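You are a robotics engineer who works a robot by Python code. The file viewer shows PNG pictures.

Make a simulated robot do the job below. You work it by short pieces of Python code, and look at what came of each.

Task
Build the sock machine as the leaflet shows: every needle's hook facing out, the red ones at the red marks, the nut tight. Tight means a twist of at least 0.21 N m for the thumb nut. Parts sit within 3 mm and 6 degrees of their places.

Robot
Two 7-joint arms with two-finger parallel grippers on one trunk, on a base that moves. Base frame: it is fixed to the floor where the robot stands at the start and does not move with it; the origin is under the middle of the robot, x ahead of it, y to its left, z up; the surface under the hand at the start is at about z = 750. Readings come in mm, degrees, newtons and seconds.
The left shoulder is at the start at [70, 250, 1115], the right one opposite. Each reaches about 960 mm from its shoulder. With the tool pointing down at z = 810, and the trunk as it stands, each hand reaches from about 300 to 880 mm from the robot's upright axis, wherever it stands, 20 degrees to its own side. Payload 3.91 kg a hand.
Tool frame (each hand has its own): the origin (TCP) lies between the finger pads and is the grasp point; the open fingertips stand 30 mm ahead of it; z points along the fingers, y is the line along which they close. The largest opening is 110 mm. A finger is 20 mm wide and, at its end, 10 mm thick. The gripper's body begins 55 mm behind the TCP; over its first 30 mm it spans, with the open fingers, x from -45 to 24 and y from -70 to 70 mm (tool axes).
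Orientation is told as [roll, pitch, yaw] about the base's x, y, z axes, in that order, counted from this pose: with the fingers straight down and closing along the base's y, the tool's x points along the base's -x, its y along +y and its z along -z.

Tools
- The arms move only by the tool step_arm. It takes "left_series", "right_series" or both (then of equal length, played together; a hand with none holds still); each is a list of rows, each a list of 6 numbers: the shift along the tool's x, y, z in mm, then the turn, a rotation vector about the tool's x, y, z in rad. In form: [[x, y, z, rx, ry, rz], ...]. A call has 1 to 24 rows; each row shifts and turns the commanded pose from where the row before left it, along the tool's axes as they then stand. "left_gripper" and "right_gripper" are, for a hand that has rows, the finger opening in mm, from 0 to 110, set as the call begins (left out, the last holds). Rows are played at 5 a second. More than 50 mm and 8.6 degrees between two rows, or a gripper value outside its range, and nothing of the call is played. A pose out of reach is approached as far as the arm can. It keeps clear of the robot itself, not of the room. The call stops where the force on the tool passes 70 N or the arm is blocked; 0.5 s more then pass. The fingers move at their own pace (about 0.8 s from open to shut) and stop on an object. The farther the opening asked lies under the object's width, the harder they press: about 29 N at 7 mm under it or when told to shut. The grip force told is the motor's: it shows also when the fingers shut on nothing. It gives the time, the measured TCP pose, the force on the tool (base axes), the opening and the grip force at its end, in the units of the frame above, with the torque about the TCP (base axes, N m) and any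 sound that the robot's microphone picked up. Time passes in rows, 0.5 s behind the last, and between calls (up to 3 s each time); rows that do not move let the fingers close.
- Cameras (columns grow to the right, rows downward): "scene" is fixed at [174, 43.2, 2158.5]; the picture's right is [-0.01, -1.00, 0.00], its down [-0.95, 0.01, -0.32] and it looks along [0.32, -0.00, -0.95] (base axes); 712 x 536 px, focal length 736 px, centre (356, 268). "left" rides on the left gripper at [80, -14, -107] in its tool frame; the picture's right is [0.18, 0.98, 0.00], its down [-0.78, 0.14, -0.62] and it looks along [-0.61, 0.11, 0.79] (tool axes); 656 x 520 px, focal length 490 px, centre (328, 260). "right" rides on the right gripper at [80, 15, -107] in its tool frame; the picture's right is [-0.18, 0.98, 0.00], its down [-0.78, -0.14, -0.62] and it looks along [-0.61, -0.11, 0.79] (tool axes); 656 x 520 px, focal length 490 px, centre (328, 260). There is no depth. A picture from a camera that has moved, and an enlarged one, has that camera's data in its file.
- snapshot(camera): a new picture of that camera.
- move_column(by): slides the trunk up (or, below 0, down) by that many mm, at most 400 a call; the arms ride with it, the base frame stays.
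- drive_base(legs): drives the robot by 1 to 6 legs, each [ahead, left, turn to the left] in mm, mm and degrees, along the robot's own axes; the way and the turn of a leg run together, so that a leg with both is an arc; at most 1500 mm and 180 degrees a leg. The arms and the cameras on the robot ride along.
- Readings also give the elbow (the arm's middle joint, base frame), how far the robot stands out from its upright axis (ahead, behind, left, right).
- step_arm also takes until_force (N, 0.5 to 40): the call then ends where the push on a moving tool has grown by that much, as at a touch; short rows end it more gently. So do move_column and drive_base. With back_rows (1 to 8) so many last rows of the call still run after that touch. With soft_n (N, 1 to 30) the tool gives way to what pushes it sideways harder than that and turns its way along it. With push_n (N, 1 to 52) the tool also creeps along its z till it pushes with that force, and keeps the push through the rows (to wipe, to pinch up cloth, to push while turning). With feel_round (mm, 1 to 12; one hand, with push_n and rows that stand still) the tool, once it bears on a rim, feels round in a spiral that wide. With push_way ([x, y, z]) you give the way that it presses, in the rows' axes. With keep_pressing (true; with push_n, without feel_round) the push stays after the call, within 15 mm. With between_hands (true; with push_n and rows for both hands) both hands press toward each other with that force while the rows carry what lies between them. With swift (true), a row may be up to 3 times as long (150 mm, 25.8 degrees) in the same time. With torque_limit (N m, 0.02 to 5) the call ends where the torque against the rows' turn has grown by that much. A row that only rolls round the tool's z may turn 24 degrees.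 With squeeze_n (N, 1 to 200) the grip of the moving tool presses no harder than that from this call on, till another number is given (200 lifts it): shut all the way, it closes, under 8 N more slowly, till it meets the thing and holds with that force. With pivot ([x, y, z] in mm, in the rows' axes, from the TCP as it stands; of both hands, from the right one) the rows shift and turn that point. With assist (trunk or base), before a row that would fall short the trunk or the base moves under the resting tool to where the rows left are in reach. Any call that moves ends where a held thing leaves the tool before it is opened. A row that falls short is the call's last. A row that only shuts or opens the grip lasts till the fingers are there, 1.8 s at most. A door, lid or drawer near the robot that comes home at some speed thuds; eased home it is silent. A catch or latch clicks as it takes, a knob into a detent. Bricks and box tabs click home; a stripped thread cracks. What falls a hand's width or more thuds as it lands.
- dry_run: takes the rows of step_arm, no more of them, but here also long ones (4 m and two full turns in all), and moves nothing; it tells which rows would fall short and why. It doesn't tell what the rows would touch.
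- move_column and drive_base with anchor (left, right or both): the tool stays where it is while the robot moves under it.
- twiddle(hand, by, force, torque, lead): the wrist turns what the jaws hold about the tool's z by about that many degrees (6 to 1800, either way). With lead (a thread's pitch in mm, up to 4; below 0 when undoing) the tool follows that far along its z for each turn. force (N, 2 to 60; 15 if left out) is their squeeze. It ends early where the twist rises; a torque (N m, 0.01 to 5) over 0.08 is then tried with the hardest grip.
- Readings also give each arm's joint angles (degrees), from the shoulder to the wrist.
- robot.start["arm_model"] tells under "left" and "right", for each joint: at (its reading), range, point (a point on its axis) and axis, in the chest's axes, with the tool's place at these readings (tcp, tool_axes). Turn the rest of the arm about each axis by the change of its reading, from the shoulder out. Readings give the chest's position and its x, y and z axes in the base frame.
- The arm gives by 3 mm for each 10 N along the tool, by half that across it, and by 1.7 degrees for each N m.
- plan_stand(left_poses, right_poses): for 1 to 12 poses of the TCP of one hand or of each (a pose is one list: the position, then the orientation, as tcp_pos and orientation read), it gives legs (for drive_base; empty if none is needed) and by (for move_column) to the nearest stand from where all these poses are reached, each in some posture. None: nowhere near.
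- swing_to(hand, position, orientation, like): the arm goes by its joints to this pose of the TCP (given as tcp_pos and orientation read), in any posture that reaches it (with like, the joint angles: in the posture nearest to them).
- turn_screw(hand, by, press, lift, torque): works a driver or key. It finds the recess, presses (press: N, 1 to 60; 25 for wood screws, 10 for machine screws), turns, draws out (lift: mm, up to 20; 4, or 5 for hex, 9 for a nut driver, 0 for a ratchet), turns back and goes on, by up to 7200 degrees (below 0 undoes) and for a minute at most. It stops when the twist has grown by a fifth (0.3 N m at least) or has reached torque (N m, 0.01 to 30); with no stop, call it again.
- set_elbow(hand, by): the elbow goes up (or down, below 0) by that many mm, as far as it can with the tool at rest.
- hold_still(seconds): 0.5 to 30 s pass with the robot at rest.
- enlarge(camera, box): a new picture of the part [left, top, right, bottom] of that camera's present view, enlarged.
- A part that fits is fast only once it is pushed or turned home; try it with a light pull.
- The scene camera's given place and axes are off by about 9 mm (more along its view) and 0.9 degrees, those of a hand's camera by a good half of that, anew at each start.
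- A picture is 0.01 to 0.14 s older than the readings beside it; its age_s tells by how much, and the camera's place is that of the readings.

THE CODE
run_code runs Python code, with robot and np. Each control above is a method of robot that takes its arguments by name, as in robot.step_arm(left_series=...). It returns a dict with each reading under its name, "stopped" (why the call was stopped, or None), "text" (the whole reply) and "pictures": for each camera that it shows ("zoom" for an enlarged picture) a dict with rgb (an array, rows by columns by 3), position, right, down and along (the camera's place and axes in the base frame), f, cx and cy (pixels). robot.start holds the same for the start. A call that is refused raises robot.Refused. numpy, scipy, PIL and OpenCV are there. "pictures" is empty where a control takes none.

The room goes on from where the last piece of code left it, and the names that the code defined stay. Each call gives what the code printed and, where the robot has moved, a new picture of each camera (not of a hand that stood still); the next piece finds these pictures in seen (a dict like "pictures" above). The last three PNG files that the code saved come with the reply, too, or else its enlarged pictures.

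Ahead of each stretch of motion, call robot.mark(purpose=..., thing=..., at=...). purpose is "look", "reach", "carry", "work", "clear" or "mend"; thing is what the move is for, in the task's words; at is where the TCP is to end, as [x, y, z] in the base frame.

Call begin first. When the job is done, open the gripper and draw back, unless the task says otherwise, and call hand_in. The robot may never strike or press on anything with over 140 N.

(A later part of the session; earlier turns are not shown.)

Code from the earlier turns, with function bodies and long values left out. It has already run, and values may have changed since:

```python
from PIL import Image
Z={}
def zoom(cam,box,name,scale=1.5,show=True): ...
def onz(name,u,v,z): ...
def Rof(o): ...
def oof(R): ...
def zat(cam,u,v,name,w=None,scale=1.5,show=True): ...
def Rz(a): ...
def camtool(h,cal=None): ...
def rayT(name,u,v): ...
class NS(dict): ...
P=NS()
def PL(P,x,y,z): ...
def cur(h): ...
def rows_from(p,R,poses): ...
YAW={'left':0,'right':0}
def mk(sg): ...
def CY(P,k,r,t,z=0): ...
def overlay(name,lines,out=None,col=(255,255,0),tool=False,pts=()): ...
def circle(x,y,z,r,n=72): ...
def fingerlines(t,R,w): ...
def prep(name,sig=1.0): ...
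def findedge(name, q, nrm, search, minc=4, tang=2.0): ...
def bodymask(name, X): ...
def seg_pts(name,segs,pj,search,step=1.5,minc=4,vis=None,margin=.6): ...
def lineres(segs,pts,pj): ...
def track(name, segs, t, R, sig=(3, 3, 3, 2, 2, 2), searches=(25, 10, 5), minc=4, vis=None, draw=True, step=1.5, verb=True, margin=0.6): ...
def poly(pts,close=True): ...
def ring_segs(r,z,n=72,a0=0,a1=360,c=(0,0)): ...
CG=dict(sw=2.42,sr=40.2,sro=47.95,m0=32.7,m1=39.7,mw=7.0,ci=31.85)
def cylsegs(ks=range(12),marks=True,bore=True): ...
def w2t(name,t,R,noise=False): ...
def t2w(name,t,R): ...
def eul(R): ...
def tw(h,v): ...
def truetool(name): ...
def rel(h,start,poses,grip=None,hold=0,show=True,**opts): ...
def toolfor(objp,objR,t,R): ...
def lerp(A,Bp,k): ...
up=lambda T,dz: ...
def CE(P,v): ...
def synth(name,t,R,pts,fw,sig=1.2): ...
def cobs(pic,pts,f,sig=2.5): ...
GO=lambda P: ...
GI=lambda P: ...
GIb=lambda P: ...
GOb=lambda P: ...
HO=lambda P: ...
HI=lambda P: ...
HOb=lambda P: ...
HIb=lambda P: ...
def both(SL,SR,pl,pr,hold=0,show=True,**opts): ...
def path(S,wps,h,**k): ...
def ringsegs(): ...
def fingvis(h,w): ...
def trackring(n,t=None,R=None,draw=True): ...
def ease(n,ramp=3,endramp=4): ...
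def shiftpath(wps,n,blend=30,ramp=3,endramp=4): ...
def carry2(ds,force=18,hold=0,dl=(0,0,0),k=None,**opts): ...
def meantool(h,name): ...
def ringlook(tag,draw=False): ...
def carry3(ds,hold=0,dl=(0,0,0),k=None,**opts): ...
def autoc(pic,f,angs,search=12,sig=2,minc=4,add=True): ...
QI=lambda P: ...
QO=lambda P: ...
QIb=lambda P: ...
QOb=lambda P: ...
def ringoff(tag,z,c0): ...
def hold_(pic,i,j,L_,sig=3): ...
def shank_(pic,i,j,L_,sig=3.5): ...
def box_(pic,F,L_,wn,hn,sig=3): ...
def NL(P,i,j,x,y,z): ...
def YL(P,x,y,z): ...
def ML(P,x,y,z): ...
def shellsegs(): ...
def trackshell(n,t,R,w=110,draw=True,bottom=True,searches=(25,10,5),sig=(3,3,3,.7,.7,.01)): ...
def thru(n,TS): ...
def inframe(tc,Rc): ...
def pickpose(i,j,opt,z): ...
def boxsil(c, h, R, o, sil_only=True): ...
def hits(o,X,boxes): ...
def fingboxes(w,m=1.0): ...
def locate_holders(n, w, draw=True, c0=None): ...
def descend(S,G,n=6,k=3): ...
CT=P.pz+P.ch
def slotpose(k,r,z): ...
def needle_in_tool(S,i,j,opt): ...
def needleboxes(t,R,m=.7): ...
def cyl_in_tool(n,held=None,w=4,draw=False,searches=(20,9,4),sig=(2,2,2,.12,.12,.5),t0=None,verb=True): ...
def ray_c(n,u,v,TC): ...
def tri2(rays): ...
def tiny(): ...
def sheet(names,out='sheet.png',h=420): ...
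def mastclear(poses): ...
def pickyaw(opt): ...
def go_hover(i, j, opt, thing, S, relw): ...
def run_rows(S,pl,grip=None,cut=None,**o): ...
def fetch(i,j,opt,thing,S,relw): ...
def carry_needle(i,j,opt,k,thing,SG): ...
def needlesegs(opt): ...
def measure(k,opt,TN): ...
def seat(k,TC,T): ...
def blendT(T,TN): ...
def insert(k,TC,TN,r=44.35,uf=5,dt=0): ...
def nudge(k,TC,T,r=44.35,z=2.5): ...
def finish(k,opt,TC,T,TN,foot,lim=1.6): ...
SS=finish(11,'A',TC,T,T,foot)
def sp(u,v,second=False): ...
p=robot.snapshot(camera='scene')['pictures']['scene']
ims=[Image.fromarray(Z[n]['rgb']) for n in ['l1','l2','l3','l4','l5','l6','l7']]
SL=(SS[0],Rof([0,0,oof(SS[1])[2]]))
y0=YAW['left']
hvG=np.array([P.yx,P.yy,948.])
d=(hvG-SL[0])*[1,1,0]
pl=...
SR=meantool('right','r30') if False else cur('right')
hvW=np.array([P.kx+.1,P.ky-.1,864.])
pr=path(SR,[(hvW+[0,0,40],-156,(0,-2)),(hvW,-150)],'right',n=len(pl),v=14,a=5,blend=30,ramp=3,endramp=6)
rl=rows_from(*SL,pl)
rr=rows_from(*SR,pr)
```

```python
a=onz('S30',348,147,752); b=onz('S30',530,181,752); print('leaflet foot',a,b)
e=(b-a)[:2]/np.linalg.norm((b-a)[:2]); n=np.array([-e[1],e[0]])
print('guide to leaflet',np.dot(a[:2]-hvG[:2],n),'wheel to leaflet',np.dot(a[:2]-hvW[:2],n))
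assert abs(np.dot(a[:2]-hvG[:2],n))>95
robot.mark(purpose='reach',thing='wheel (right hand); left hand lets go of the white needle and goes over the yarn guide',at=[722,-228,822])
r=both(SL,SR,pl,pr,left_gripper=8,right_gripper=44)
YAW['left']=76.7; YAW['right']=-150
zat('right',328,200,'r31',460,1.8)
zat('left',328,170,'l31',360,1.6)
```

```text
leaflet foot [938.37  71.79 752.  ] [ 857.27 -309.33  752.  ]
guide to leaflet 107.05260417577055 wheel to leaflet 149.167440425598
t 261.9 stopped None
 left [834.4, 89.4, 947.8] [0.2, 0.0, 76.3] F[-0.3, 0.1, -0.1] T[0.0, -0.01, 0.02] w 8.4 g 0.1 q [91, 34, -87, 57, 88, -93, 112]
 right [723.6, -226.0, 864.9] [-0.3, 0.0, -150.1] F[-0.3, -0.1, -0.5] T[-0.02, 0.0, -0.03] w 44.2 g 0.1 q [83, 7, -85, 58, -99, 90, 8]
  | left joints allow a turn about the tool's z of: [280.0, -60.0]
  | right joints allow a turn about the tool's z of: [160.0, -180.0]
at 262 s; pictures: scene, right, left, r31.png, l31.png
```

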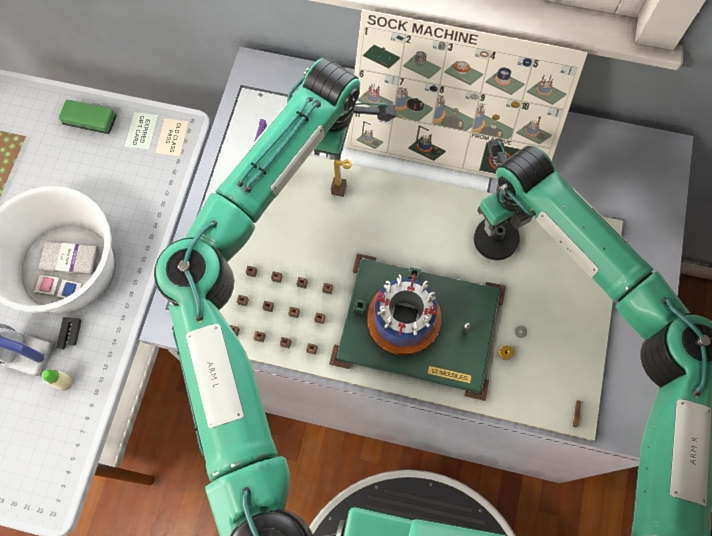

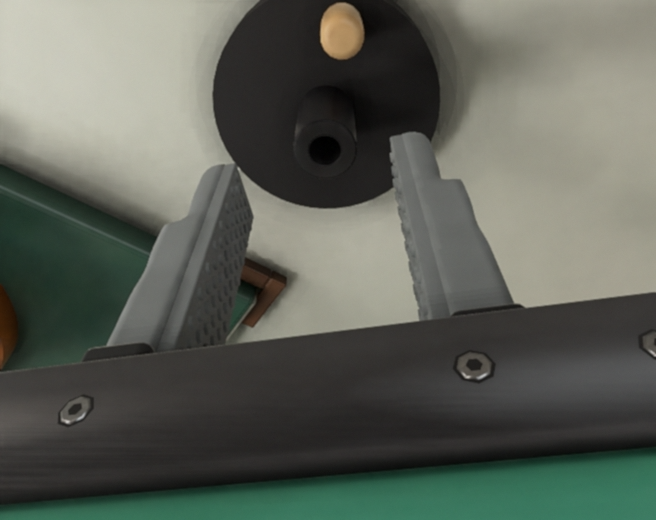

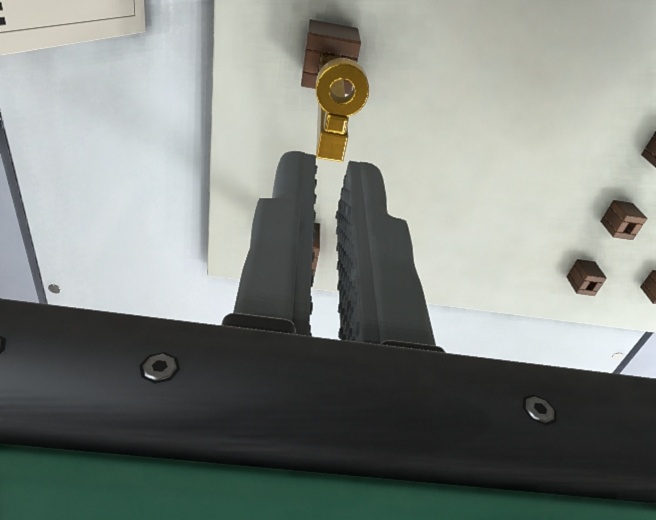

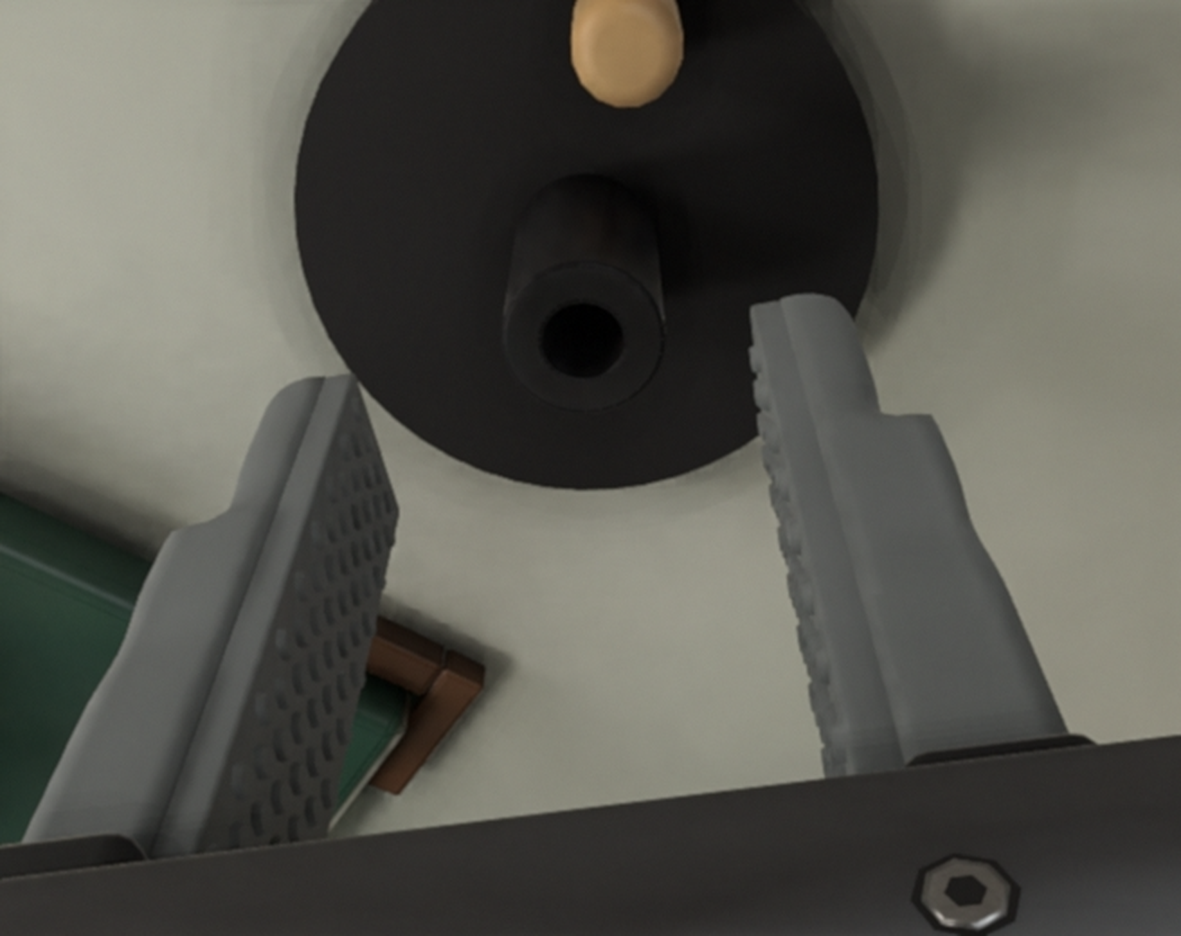

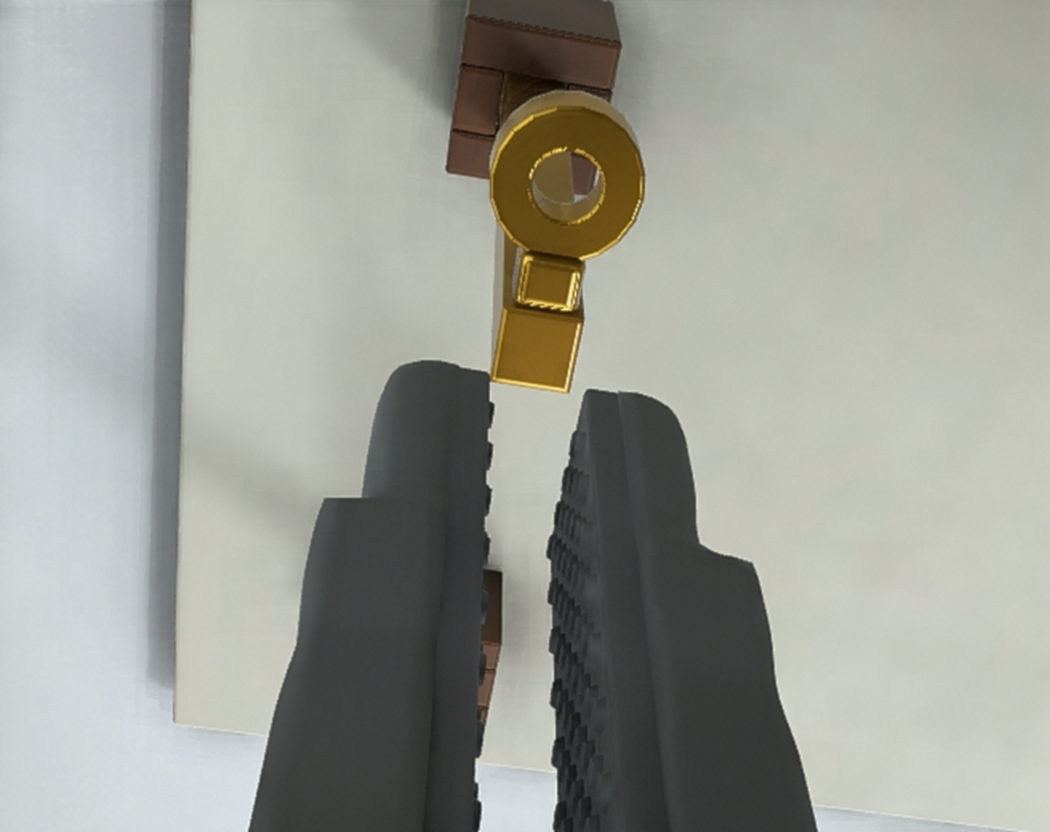

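```python
zoom('scene',[350,258,470,348],'s31',1.6)
zat('right',328,120,'r31b',320,1.6,show=False)
n='r31b'; zt=P.zb+P.kH
segs=ring_segs(45.11,14.88,48)+ring_segs(10.74,P.kH,24)+ring_segs(5.85,P.kH,16)
ct,_=camtool('right')
t0,R0_=w2t(n,[P.kx,P.ky,P.zb],np.eye(3))
def discvis(R,t):
    o=R.T@(ct-t)
    def vis(Xo,X):
        if hits(ct,X,fingboxes(44)): return False
        if Xo[2]<20:   # the disc's top edge, only where it is the outline
            return np.dot(o[:2]-Xo[:2],Xo[:2])<0
        return True
    return vis
TW=track(n,segs,t0,R0_,sig=(2,2,1,.15,.15,.01),searches=(25,10,5),minc=2,vis=discvis(R0_,t0),step=1.5,margin=.1)
print('wheel in tool',TW[0],eul(TW[1]),'world',t2w(n,*TW)[0])
```

```text
r31b edge pts 169 inl 154 med 0.37 dx [-0.25 -0.01  0.74 -0.16 -0.54 -0.  ]
wheel in tool [ -2.78   1.61 103.38] [179.38  -0.47  29.88] world [ 721.72 -228.18  762.21]
at 262 s; pictures: s31.png, r31b.png
```

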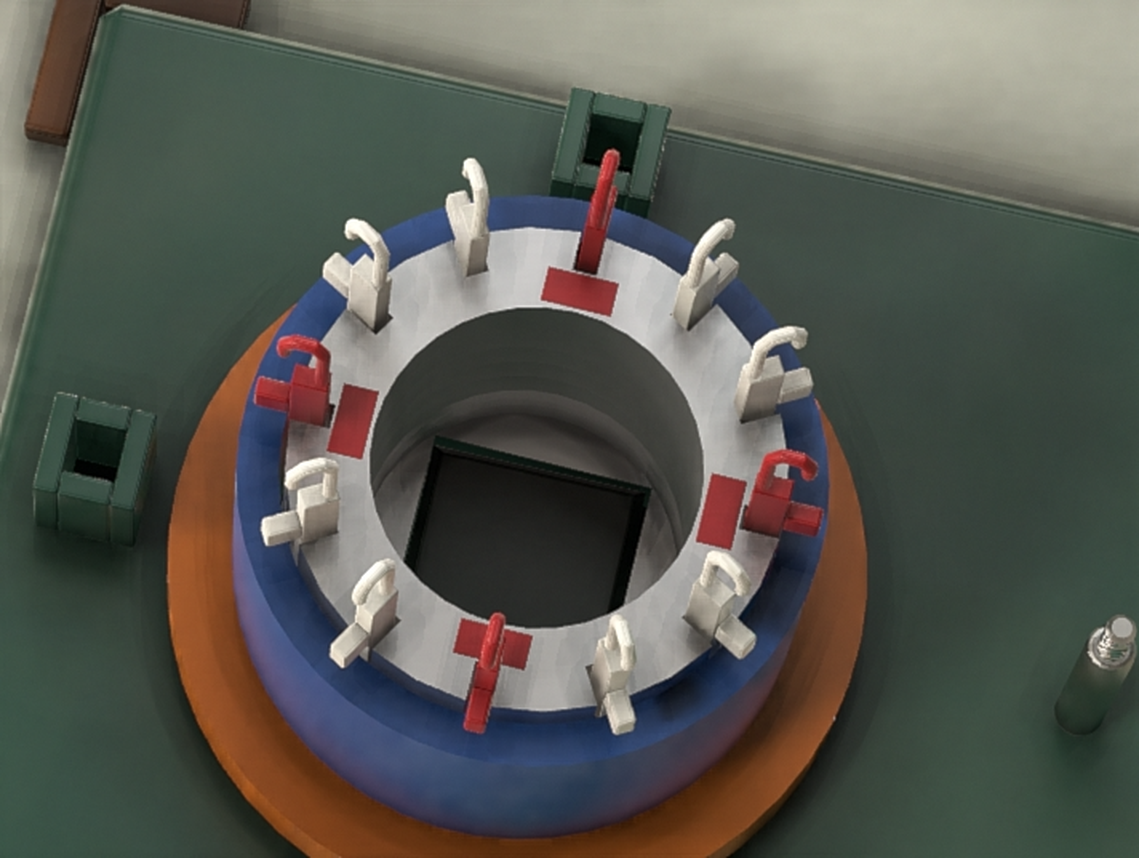

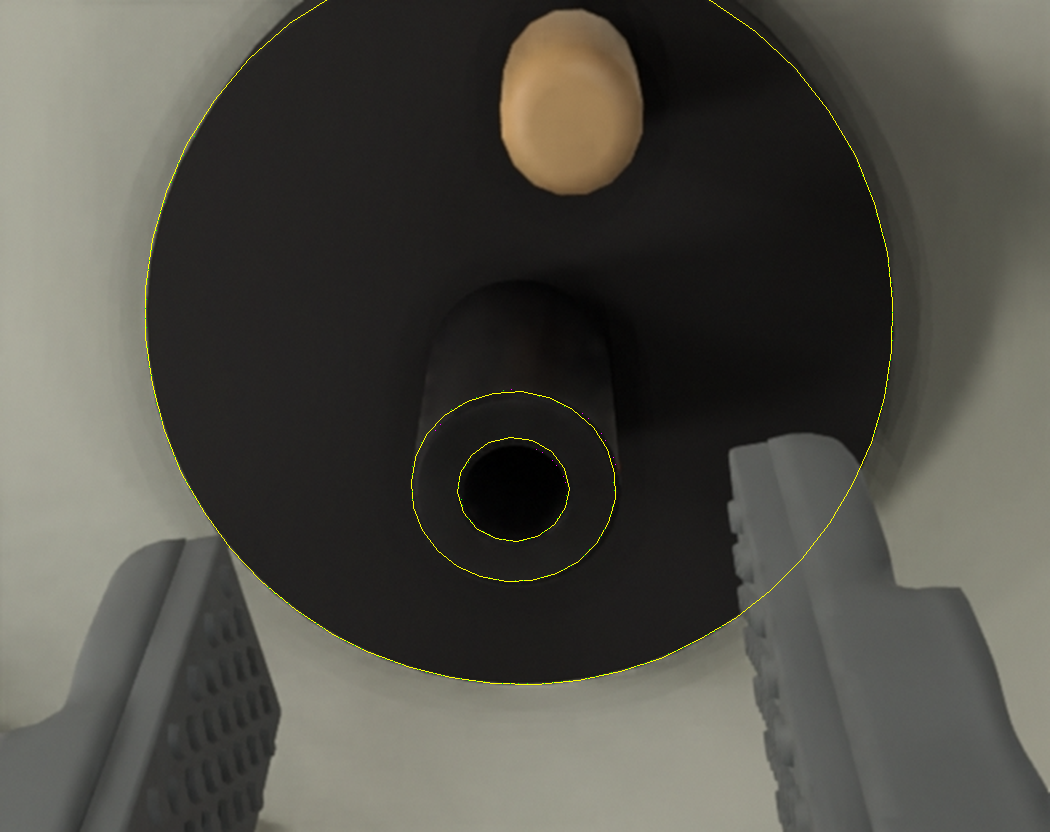

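```python
def knobdir(n,T,pts):
    # knob axis from its two side edges (at about z=30 in the wheel) -> direction in the wheel's frame
    out=[]
    for u,v in pts:
        o,d=rayT(n,u,v); o=T[1].T@(o-T[0]); d=T[1].T@d; out.append(o+d*(35-o[2])/d[2])
    m=np.mean(out,0); return m,np.degrees(np.arctan2(m[1],m[0])),np.linalg.norm(out[0]-out[1])
print(knobdir('r31b',TW,[(500,122),(643,122)]))
# relative pose from the hub top
a,B=cur('right'); hub=TW[0]+TW[1]@[0,0,35]
print('hub in tool',hub)
Wc=np.array([P.kx,P.ky,P.zb]); S=(Wc+[0,0,35]-B@(hub-[0,0,.5]),B); print(S[0])
G=(Wc*[1,1,0]+[0,0,822.],Rof([0,0,-150]))
robot.mark(purpose='reach',thing='wheel',at=[722,-228,822])
r=rel('right',S,descend(S,G,6,3),grip=34,squeeze_n=200)
zat('right',328,140,'r32',420,1.6,show=False); n='r32'
t0,R0_=w2t(n,[P.kx,P.ky,P.zb],np.eye(3))
TW=track(n,segs,t0,R0_,sig=(2,2,1,.1,.1,.01),searches=(25,10,5),minc=2,vis=lambda Xo,X:discvis(R0_,t0)(Xo,X) and not hits(ct,X,fingboxes(34)),step=1.5,margin=.1)
print('wheel in tool',TW[0],eul(TW[1]),'hub',TW[0]+TW[1]@[0,0,39])
```

```text
(array([32.81,  5.68, 35.  ]), np.float64(9.822476415504715), np.float64(14.20384955297615))
hub in tool [-2.34  1.42 68.38]
[ 723.43 -225.98  865.84]
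t 263.5 stopped None
 right [721.5, -228.9, 820.5] [0.6, 0.1, -150.1] F[-0.7, -0.6, -0.3] T[0.0, 0.01, 0.0] w 34.1 g 0.1 q [80, 7, -86, 57, -101, 86, 8]
  | right joints allow a turn about the tool's z of: [170.0, -180.0]
r32 edge pts 150 inl 122 med 0.44 dx [-0.29  0.07 -0.4  -0.27 -0.15 -0.  ]
wheel in tool [ 0.28 -0.56 59.01] [-179.88   -0.41   29.93] hub [ 0.48 -0.35 20.01]
at 264 s; pictures: scene, right, r32.png
```

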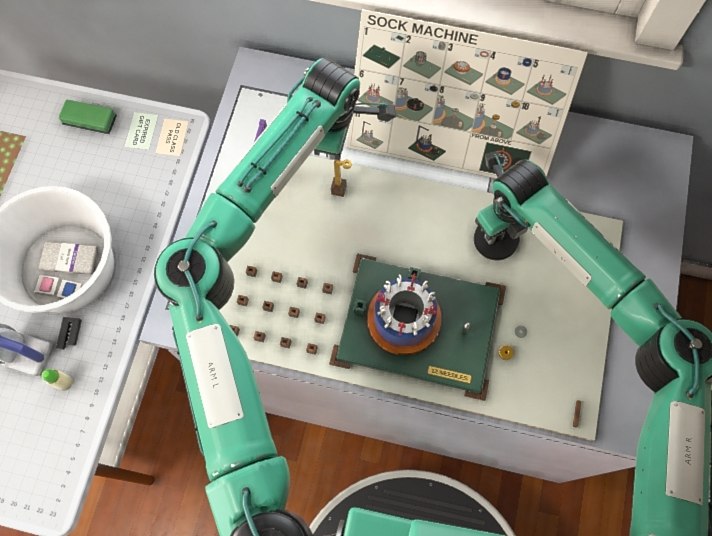

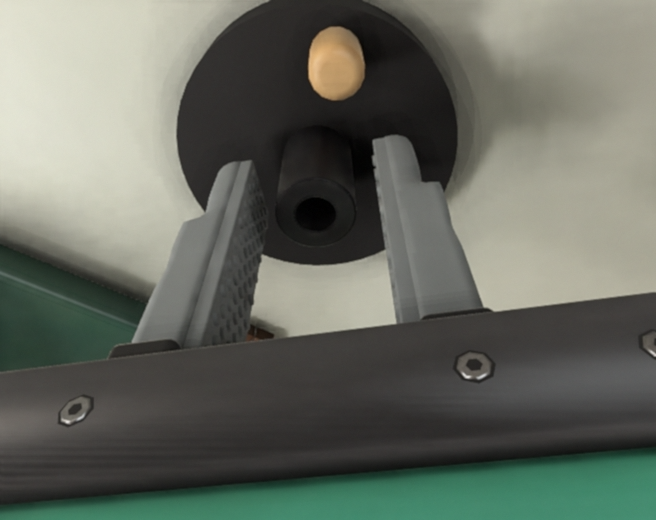

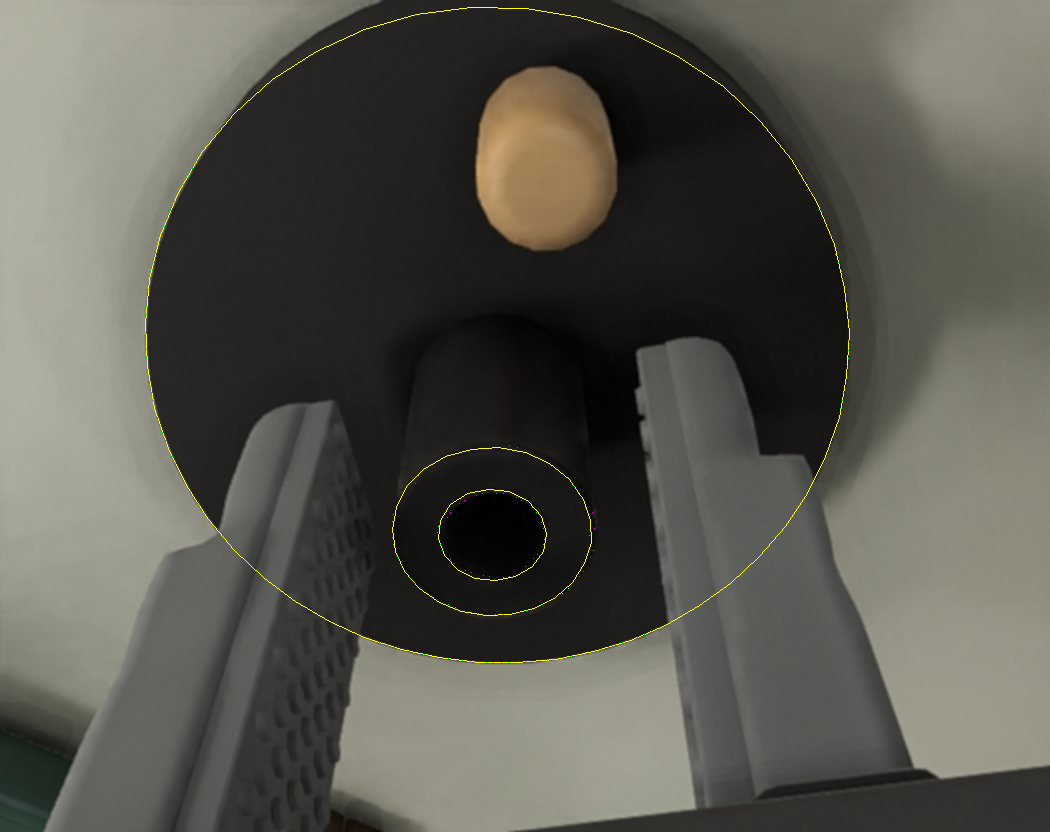

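```python
print(knobdir('r32',TW,[(476,165),(617,165)]))
POST=PL(P,0,-P.pp,0)*[1,1,0]; print(POST)
S=(Wc*[1,1,0]+[0,0,821.8],Rof([0,0,-150]))
hv=POST+[0,0,918]
pl=[S,S]+[(S[0]+[0,0,z],S[1]) for z in(4,13)]
pl+=path(pl[-1],[(S[0]+[-8,3,70],-160),((S[0]+hv)/2*[1,1,0]+[-20,-8,932],-215),(hv+[0,0,12],-262),(hv,-263.3)],'right',v=26,a=8.2,blend=[35,45,12],ramp=1,endramp=4)
print(len(pl))
for a in pl: print(a[0].round(),oof(a[1]).round(),round(np.hypot(a[0][0]-P.ex,a[0][1]-P.ey)),round(np.hypot(*(a[0]-POST)[:2])))
print(robot.dry_run(right_series=rows_from(*S,pl))['text']); tiny()
```

```text
(array([34.55,  6.31, 35.  ]), np.float64(10.34798327193718), np.float64(14.059804220730157))
[ 523.98 -151.74    0.  ]
21
[ 722. -228.  822.] [   0.    0. -150.] 255 212
[ 722. -228.  822.] [   0.    0. -150.] 255 212
[ 722. -228.  826.] [   0.    0. -150.] 255 212
[ 722. -228.  835.] [   0.    0. -150.] 255 212
[ 719. -227.  855.] [   0.    0. -154.] 252 209
[ 713. -225.  879.] [   0.    0. -159.] 246 202
[ 699. -221.  895.] [   0.    0. -167.] 235 188
[ 683. -218.  903.] [   0.    0. -175.] 222 172
[ 667. -214.  909.] [  0.   0. 177.] 209 156
[ 650. -210.  915.] [  0.   0. 169.] 197 139
[ 634. -205.  920.] [  0.   0. 160.] 186 123
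[ 619. -200.  925.] [  0.   0. 152.] 175 107
[ 604. -195.  928.] [  0.   0. 144.] 164 91
[ 589. -188.  930.] [  0.   0. 136.] 154 75
[ 575. -181.  931.] [  0.   0. 128.] 144 59
[ 561. -174.  931.] [  0.   0. 120.] 135 43
[ 548. -166.  931.] [  0.   0. 112.] 126 28
[ 536. -159.  930.] [  0.   0. 105.] 120 13
[ 527. -154.  929.] [  0.   0. 100.] 117 4
[ 524. -152.  922.] [ 0.  0. 97.] 116 0
[ 524. -152.  918.] [ 0.  0. 97.] 116 0
every row is in reach
at 264 s; pictures: scene, x.png
```

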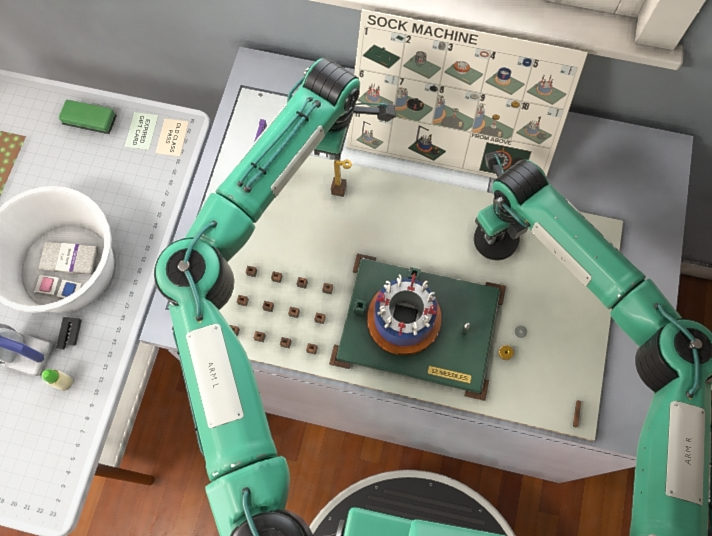

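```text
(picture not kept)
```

```python
robot.mark(purpose='carry',thing='wheel',at=[524,-152,840])
r=rel('right',S,pl,grip=0); YAW['right']=-263.3
zat('right',328,200,'r33',600,1.8)
```

```text
t 268.3 stopped None
 right [523.5, -152.7, 917.8] [-0.2, 0.0, 96.8] F[-0.8, -0.4, -1.4] T[0.01, -0.03, -0.01] w 20.0 g 28.9 q [80, 15, -78, 102, -98, 100, 156]
  | right joints allow a turn about the tool's z of: [20.0, -320.0]
at 268 s; pictures: scene, right, r33.png
```

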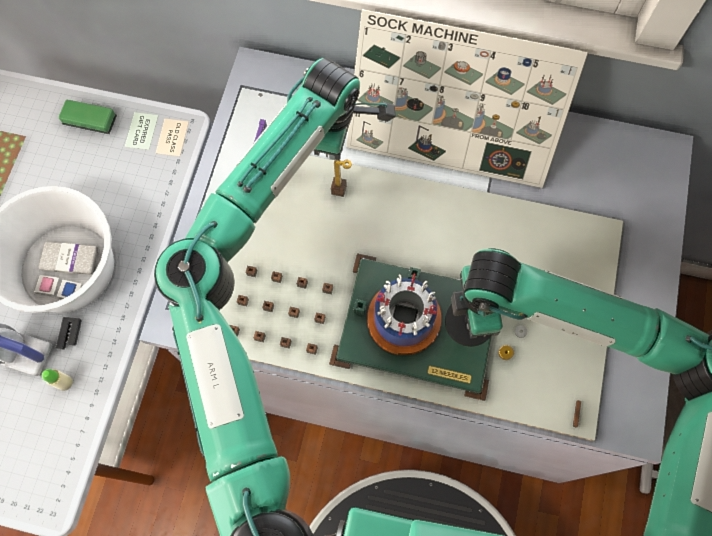

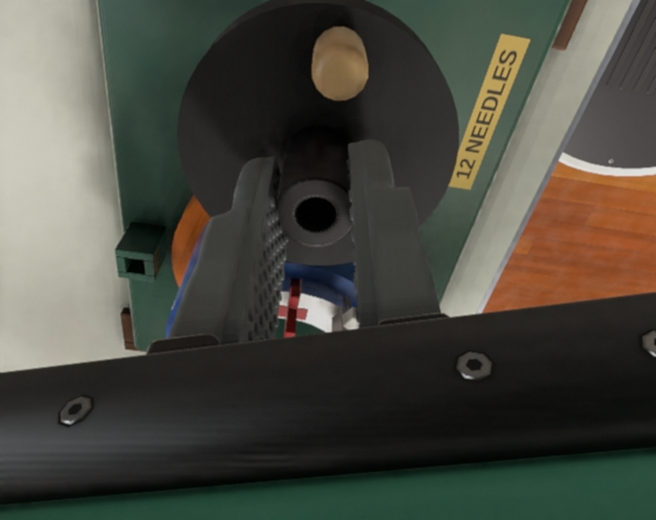

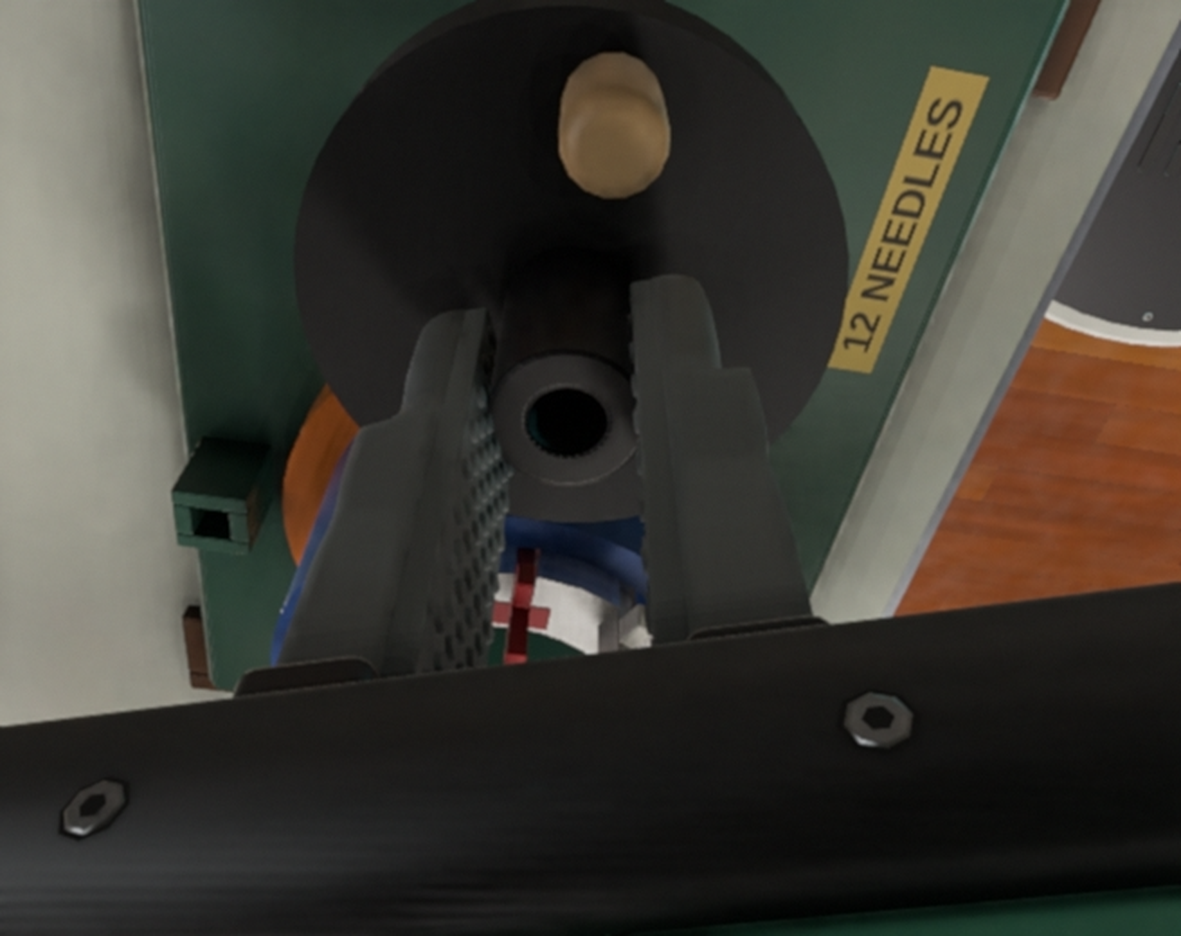

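```python
zoom('scene',[415,345,505,413],'s33',1.4,show=False)
n='r33'
TW=track(n,segs,*TW,sig=(1,1,.7,.5,.5,.01),searches=(14,8,4),minc=2,vis=lambda Xo,X:discvis(TW[1],TW[0])(Xo,X) and not hits(ct,X,fingboxes(20)),step=1.5,margin=.1,draw=False)
print('wheel in tool',TW[0],eul(TW[1]))
# label corners from the hand picture -> seen in the scene picture
lab=[onz('r33',u,v,P.pz+.2) for u,v in[(931,66),(989,78),(871,374),(830,366)]]
print([ (Rz(-P.pa)@(x-PL(P,0,0,0))).round(1) for x in lab])
overlay('s33',[np.array(lab+lab[:1])])
A=[PL(P,87+a*10.17,b*10.17,P.sh) for a,b in[(1,1),(1,-1),(-1,-1),(-1,1),(1,1)]]
Cc=np.array([P.ex,P.ey,CT]); Rc=Rz(P.ea)
L=[np.array(A),circle(P.ex,P.ey,P.pz+P.gh,69.94),circle(P.ex,P.ey,855.5,56.84),circle(P.ex,P.ey,CT,31.85)]+[np.array([a,b])@Rc.T+Cc for a,b in cylsegs(bore=False)]
overlay('r33',L)
```

```text
r33 edge pts 115 inl 107 med 0.37 dx [ 0.11  0.42 -0.33 -0.21  0.19 -0.  ]
wheel in tool [ 0.38 -0.15 58.68] [-179.97   -0.14   29.93]
[array([ -76.9, -144.5,    0.2]), array([ -91.1, -144.3,    0.2]), array([-91.3, -64.4,   0.2]), array([-79.1, -64.9,   0.2])]
at 268 s; pictures: s33.png, r33.png
```

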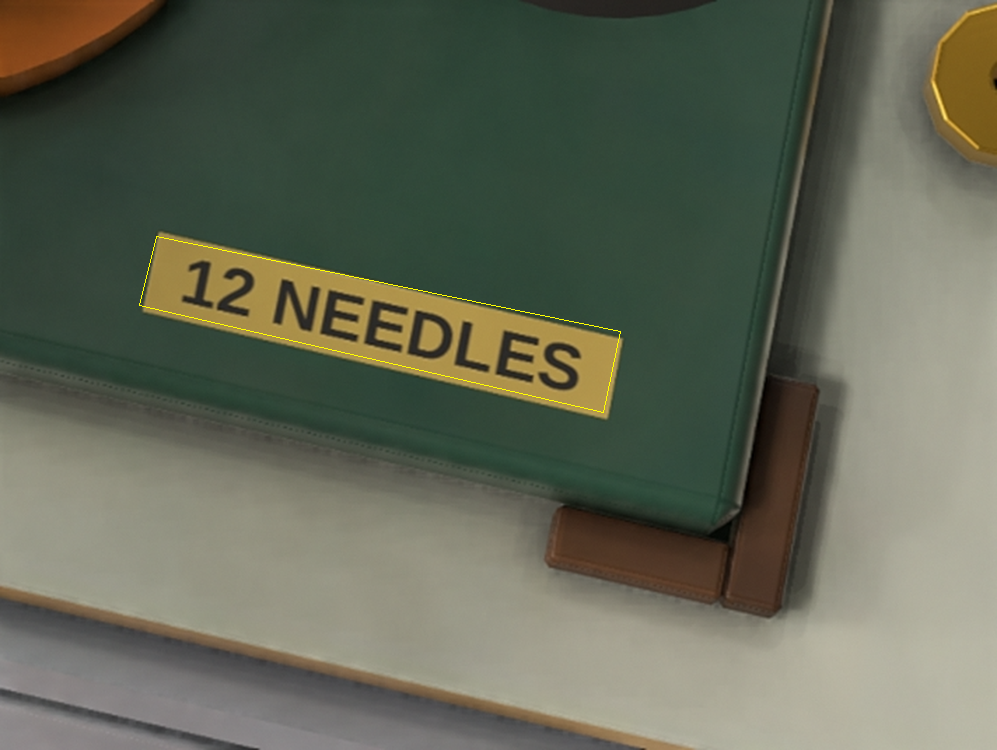

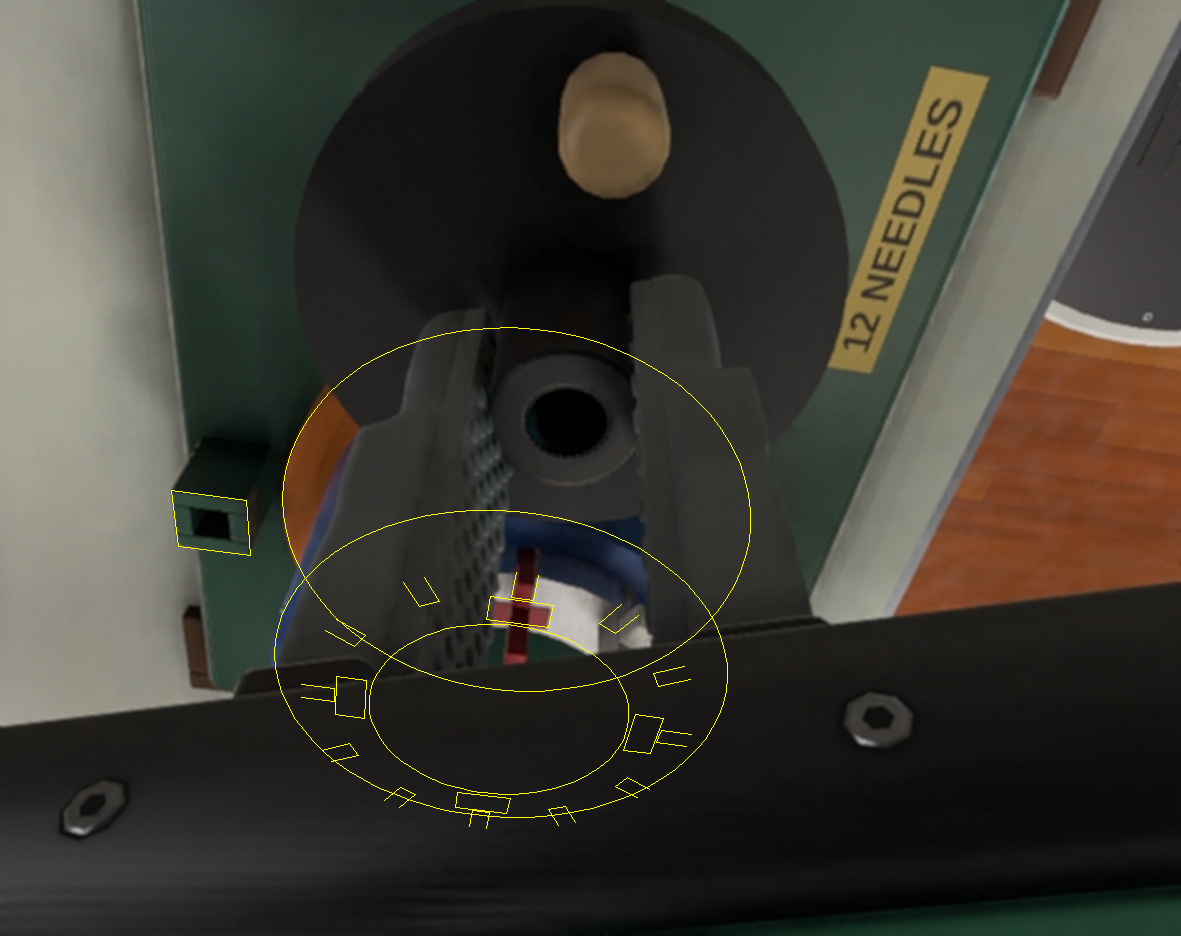

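```python
P0=PL(P,0,0,0); Rp=Rz(P.pa)
LAB=[Rp.T@(onz('s33',u,v,P.pz+.2)-P0) for u,v in[(158.5,232.5),(622.5,336),(608.5,418),(142,312)]]
print(np.round(LAB,2))
def platesegs(label=True,socks='AB',ring=True,mark=True):
    S=poly(LAB) if label else []
    for s in socks:
        c=np.array([87,0,0]) if s=='A' else np.array([0,87,0])
        S+=poly([c+[a*10.17,b*10.17,P.sh] for a,b in[(1,1),(1,-1),(-1,-1),(-1,1)]])
    cc=Rp.T@(np.array([P.ex,P.ey,CT])-P0)
    if mark:
        g=NS(CG); Rk=Rz(-14.4-P.pa-90); S+=poly([cc+Rk@v for v in [(g.m0,g.mw,.1),(g.m1,g.mw,.1),(g.m1,-g.mw,.1),(g.m0,-g.mw,.1)]])
    return S
def plate_in_tool(n,S,occ,draw=True,sig=(1.5,1.5,1.5,.12,.12,.25),searches=(12,6,4),extra=None,t0=None):
    ct,_=camtool(Z[n]['cam'])
    return track(n,S,*(t0 or w2t(n,P0,Rp)),sig=sig,searches=searches,vis=lambda Xo,X:not hits(ct,X,occ) and (extra is None or extra(X)),draw=draw,minc=4,step=1.2,margin=1)
def notdisc(X):
    o=TW[1].T@(ct-TW[0]); d=TW[1].T@(X-ct)
    return all(np.hypot(*(o+d*(z-o[2])/d[2])[:2])>46 for z in(0,15))
TP=plate_in_tool('r33',platesegs(socks='A'),fingboxes(20),extra=notdisc)
tw=TP[1].T@(TW[0]-TP[0]); Rw=TP[1].T@TW[1]
print('wheel foot from the post axis (plate frame)',tw-[0,-P.pp,0],'tilt, yaw',eul(Rw),'knob',eul(Rw)[2]+10.2)
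Sx=inframe(*TP); print('tool',P0+Rp@Sx[0],oof(Rp@Sx[1]))
```

```text
[[ -78.18  -64.94    0.2 ]
 [ -77.54 -144.95    0.2 ]
 [ -91.82 -145.19    0.2 ]
 [ -92.21  -64.95    0.2 ]]
r33 edge pts 194 inl 192 med 0.21 dx [-0.31 -0.91  0.96 -0.02  0.24  0.07]
wheel foot from the post axis (plate frame) [ 0.05 -0.99 79.54] tilt, yaw [  0.1    0.32 -99.88] knob -89.67905661862443
tool [ 523.47 -152.49  918.84] [-0.15 -0.12 96.78]
at 268 s; pictures: r33.png
```

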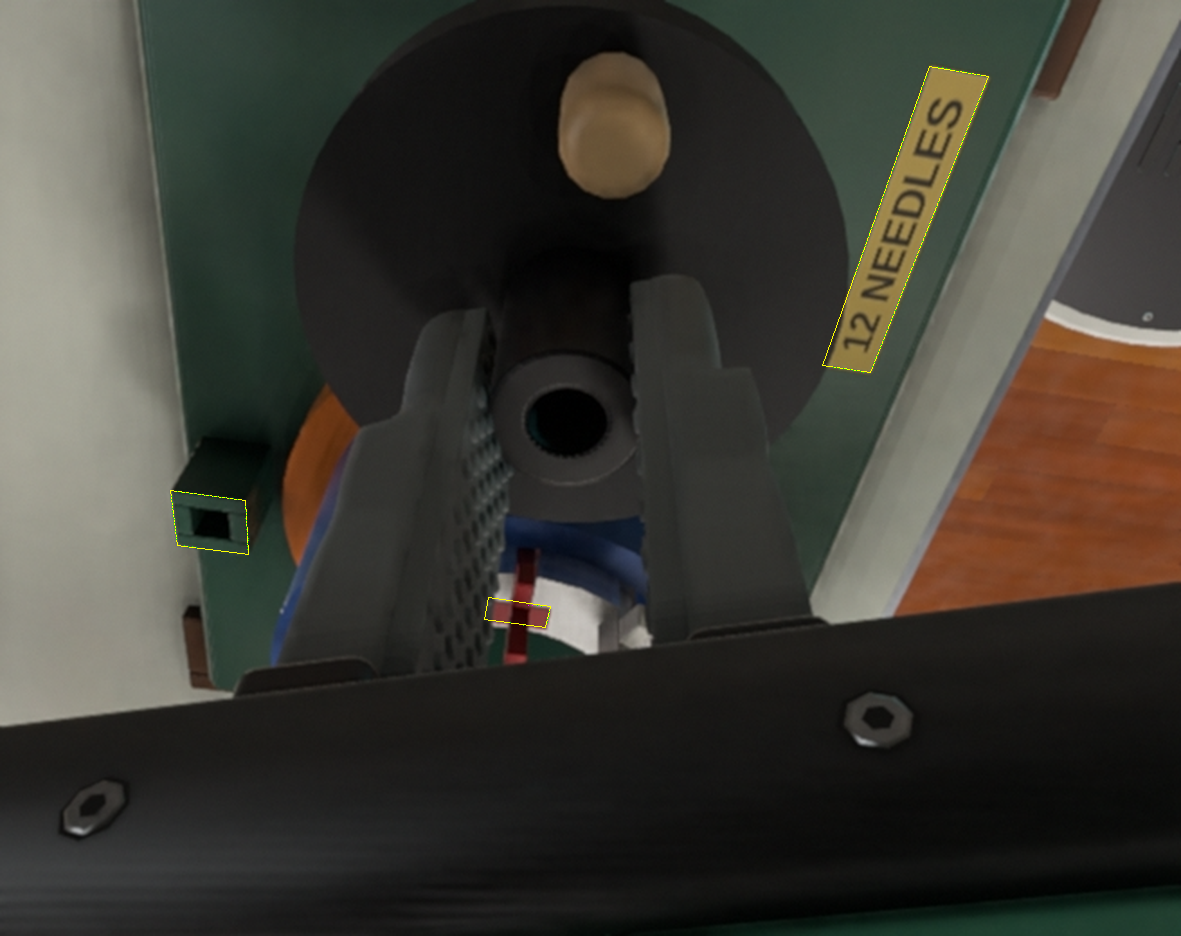

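```python
S=(P0+Rp@Sx[0],Rof([0,0,oof(Rp@Sx[1])[2]]))
c=Rp@np.array([-.05,.8,0])
zs=[3,7,12,17,22,27,32,37,42,47,52,57,62,67,71,75,78,80.5,82.5,84]
pl=[(S[0]+c*min(1,(i+1)/3)-[0,0,z],S[1]) for i,z in enumerate(zs)]
robot.mark(purpose='carry',thing='wheel',at=[524,-152,839])
r=rel('right',S,pl,until_force=9)
zat('right',328,170,'r34',520,1.8)
```

```text
t 272.9 stopped stopped in row 20 (right hand): the force on the tool changed by as much as was asked; the commanded pose now lies on the row's line, as far along as the tool got
 right [522.3, -151.9, 840.0] [-0.2, 0.0, 96.8] F[0.3, 0.6, -0.8] T[0.04, 0.02, -0.03] w 20.0 g 28.7 q [74, 16, -83, 101, -105, 95, 155]
  | right joints allow a turn about the tool's z of: [20.0, -320.0]
  | stopped in row 20 (right hand): the force on the tool changed by as much as was asked; the commanded pose now lies on the row's line, as far along as the tool got
at 273 s; pictures: scene, right, r34.png
```

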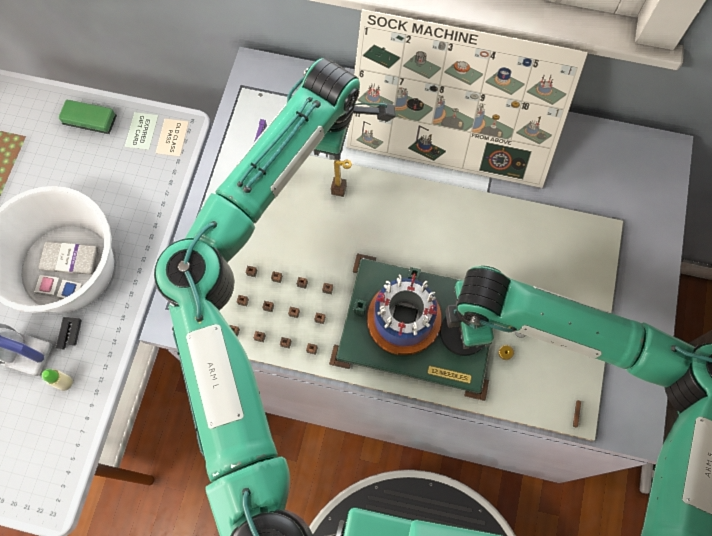

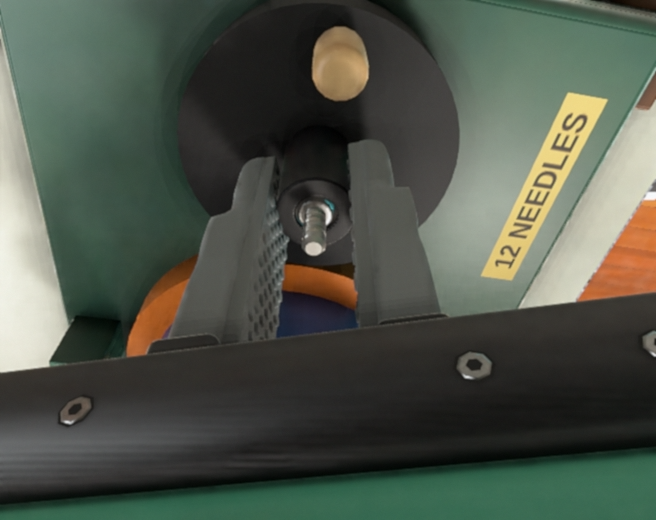

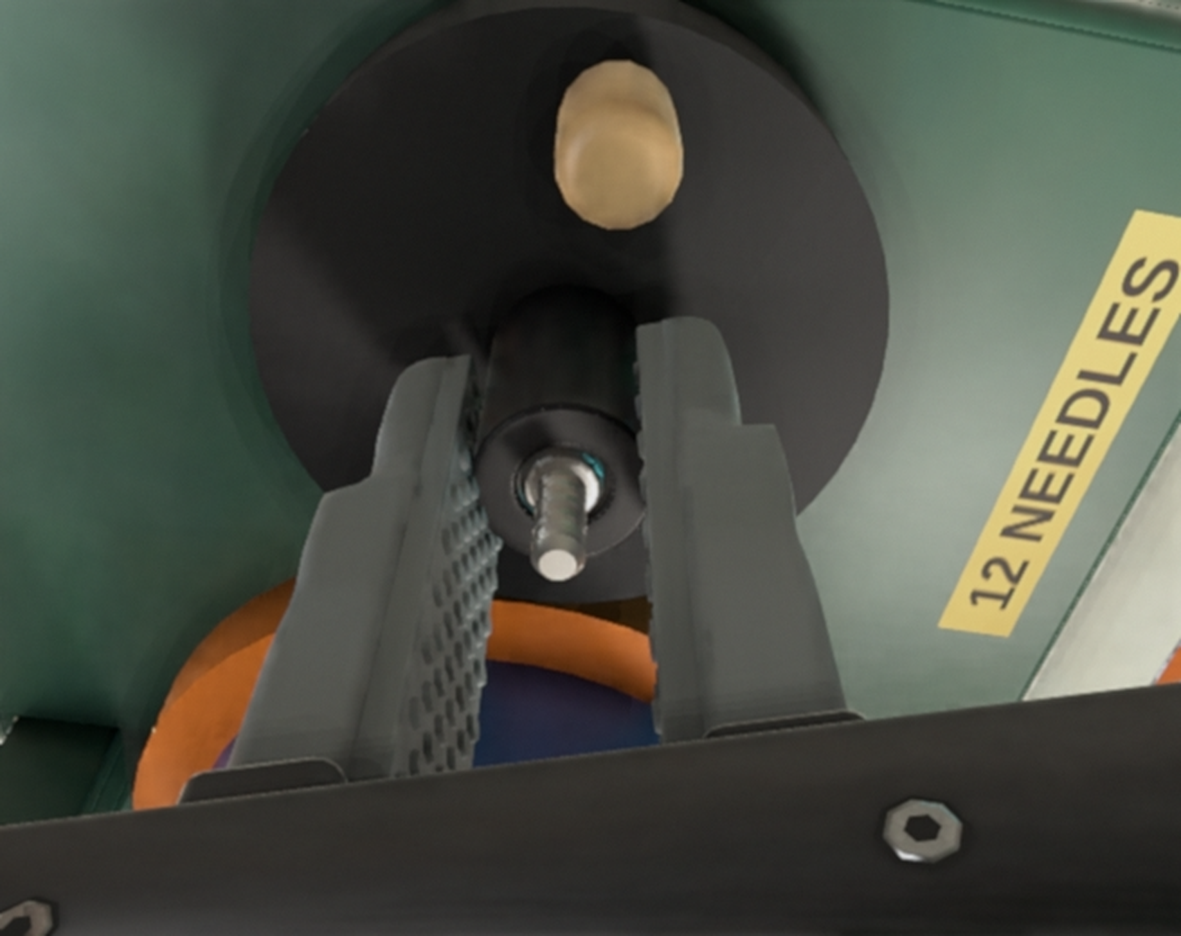

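```python
zat('right',328,170,'r34w',640,1.8,show=False); n='r34w'
TW=track(n,segs,*TW,sig=(1,1,.7,.5,.5,.01),searches=(14,8,4),minc=2,vis=lambda Xo,X:discvis(TW[1],TW[0])(Xo,X) and not hits(ct,X,fingboxes(20)),step=1.5,margin=.1,draw=False)
Sg=platesegs(socks='',mark=False)
TP=plate_in_tool(n,Sg,fingboxes(20),extra=notdisc,draw=False,searches=(20,8,4),sig=(1,1,1,.12,.12,.2))
tw=TP[1].T@(TW[0]-TP[0]); Rw=TP[1].T@TW[1]
print('wheel in tool',TW[0],'foot from the post axis',tw-[0,-P.pp,0],'tilt, yaw',eul(Rw))
Sx=inframe(*TP); print('tool',P0+Rp@Sx[0],oof(Rp@Sx[1]))
zat('right',316,222,'r34s',110,1.5,show=False)
W=lambda X:np.asarray(X)@TW[1].T+TW[0]
overlay('r34s',[W(circle(0,0,P.kH,10.74)),W(circle(0,0,P.kH,5.85)),W(circle(0,0,65.05,1.95)),W(circle(0,0,50.75,3.0))],tool=True)
print(r['text'])
```

```text
r34w edge pts 104 inl 89 med 0.36 dx [ 0.    0.13 -0.18 -0.15 -0.02 -0.  ]
r34w edge pts 154 inl 154 med 0.16 dx [ 0.26 -0.46 -0.13 -0.    0.03  0.36]
wheel in tool [ 0.39 -0.02 58.5 ] foot from the post axis [-0.1   0.81  0.49] tilt, yaw [ -0.05   0.14 -99.63]
tool [ 523.92 -150.57  839.6 ] [-0.08 -0.01 97.03]
time: 272.9
left_tcp_pos: [834.1, 89.8, 948.0]
left_orientation: [0.2, 0.0, 76.3]
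left_wrist_force: [-0.2, 0.2, -0.2]
left_wrist_torque: [0.04, 0.0, 0.0]
left_gripper_width: 8.4
left_grasp_force: 0.0
left_joint angles: [91.0, 33.7, -86.6, 57.2, 88.5, -93.6, 111.8]
left_elbow: [517.3, 287.9, 1118.2]
right_tcp_pos: [522.3, -151.9, 840.0]
right_orientation: [-0.2, 0.0, 96.8]
right_wrist_force: [0.3, 0.6, -0.8]
right_wrist_torque: [0.04, 0.02, -0.03]
right_gripper_width: 20.0
right_grasp_force: 28.7
right_joint angles: [73.8, 15.6, -83.3, 100.7, -105.3, 94.8, 154.7]
right_elbow: [380.7, -495.4, 1005.0]
right joints allow a turn about the tool's z of: [20.0, -320.0]
trunk travel left (down, up): [-546.0, 394.0]
robot x, y, heading: [17.7, -71.4, -12.2]
stands out: [822.0, 290.0, 527.0, 400.0]
chest position: [22.1, -70.4, 1111.0]
chest axes: [[0.9779, -0.209, -0.0047], [0.209, 0.9779, -0.001], [0.0048, 0.0, 1.0]]
stopped in row 20 (right hand): the force on the tool changed by as much as was asked; the commanded pose now lies on the row's line, as far along as the tool got
at 273 s; pictures: r34s.png
```

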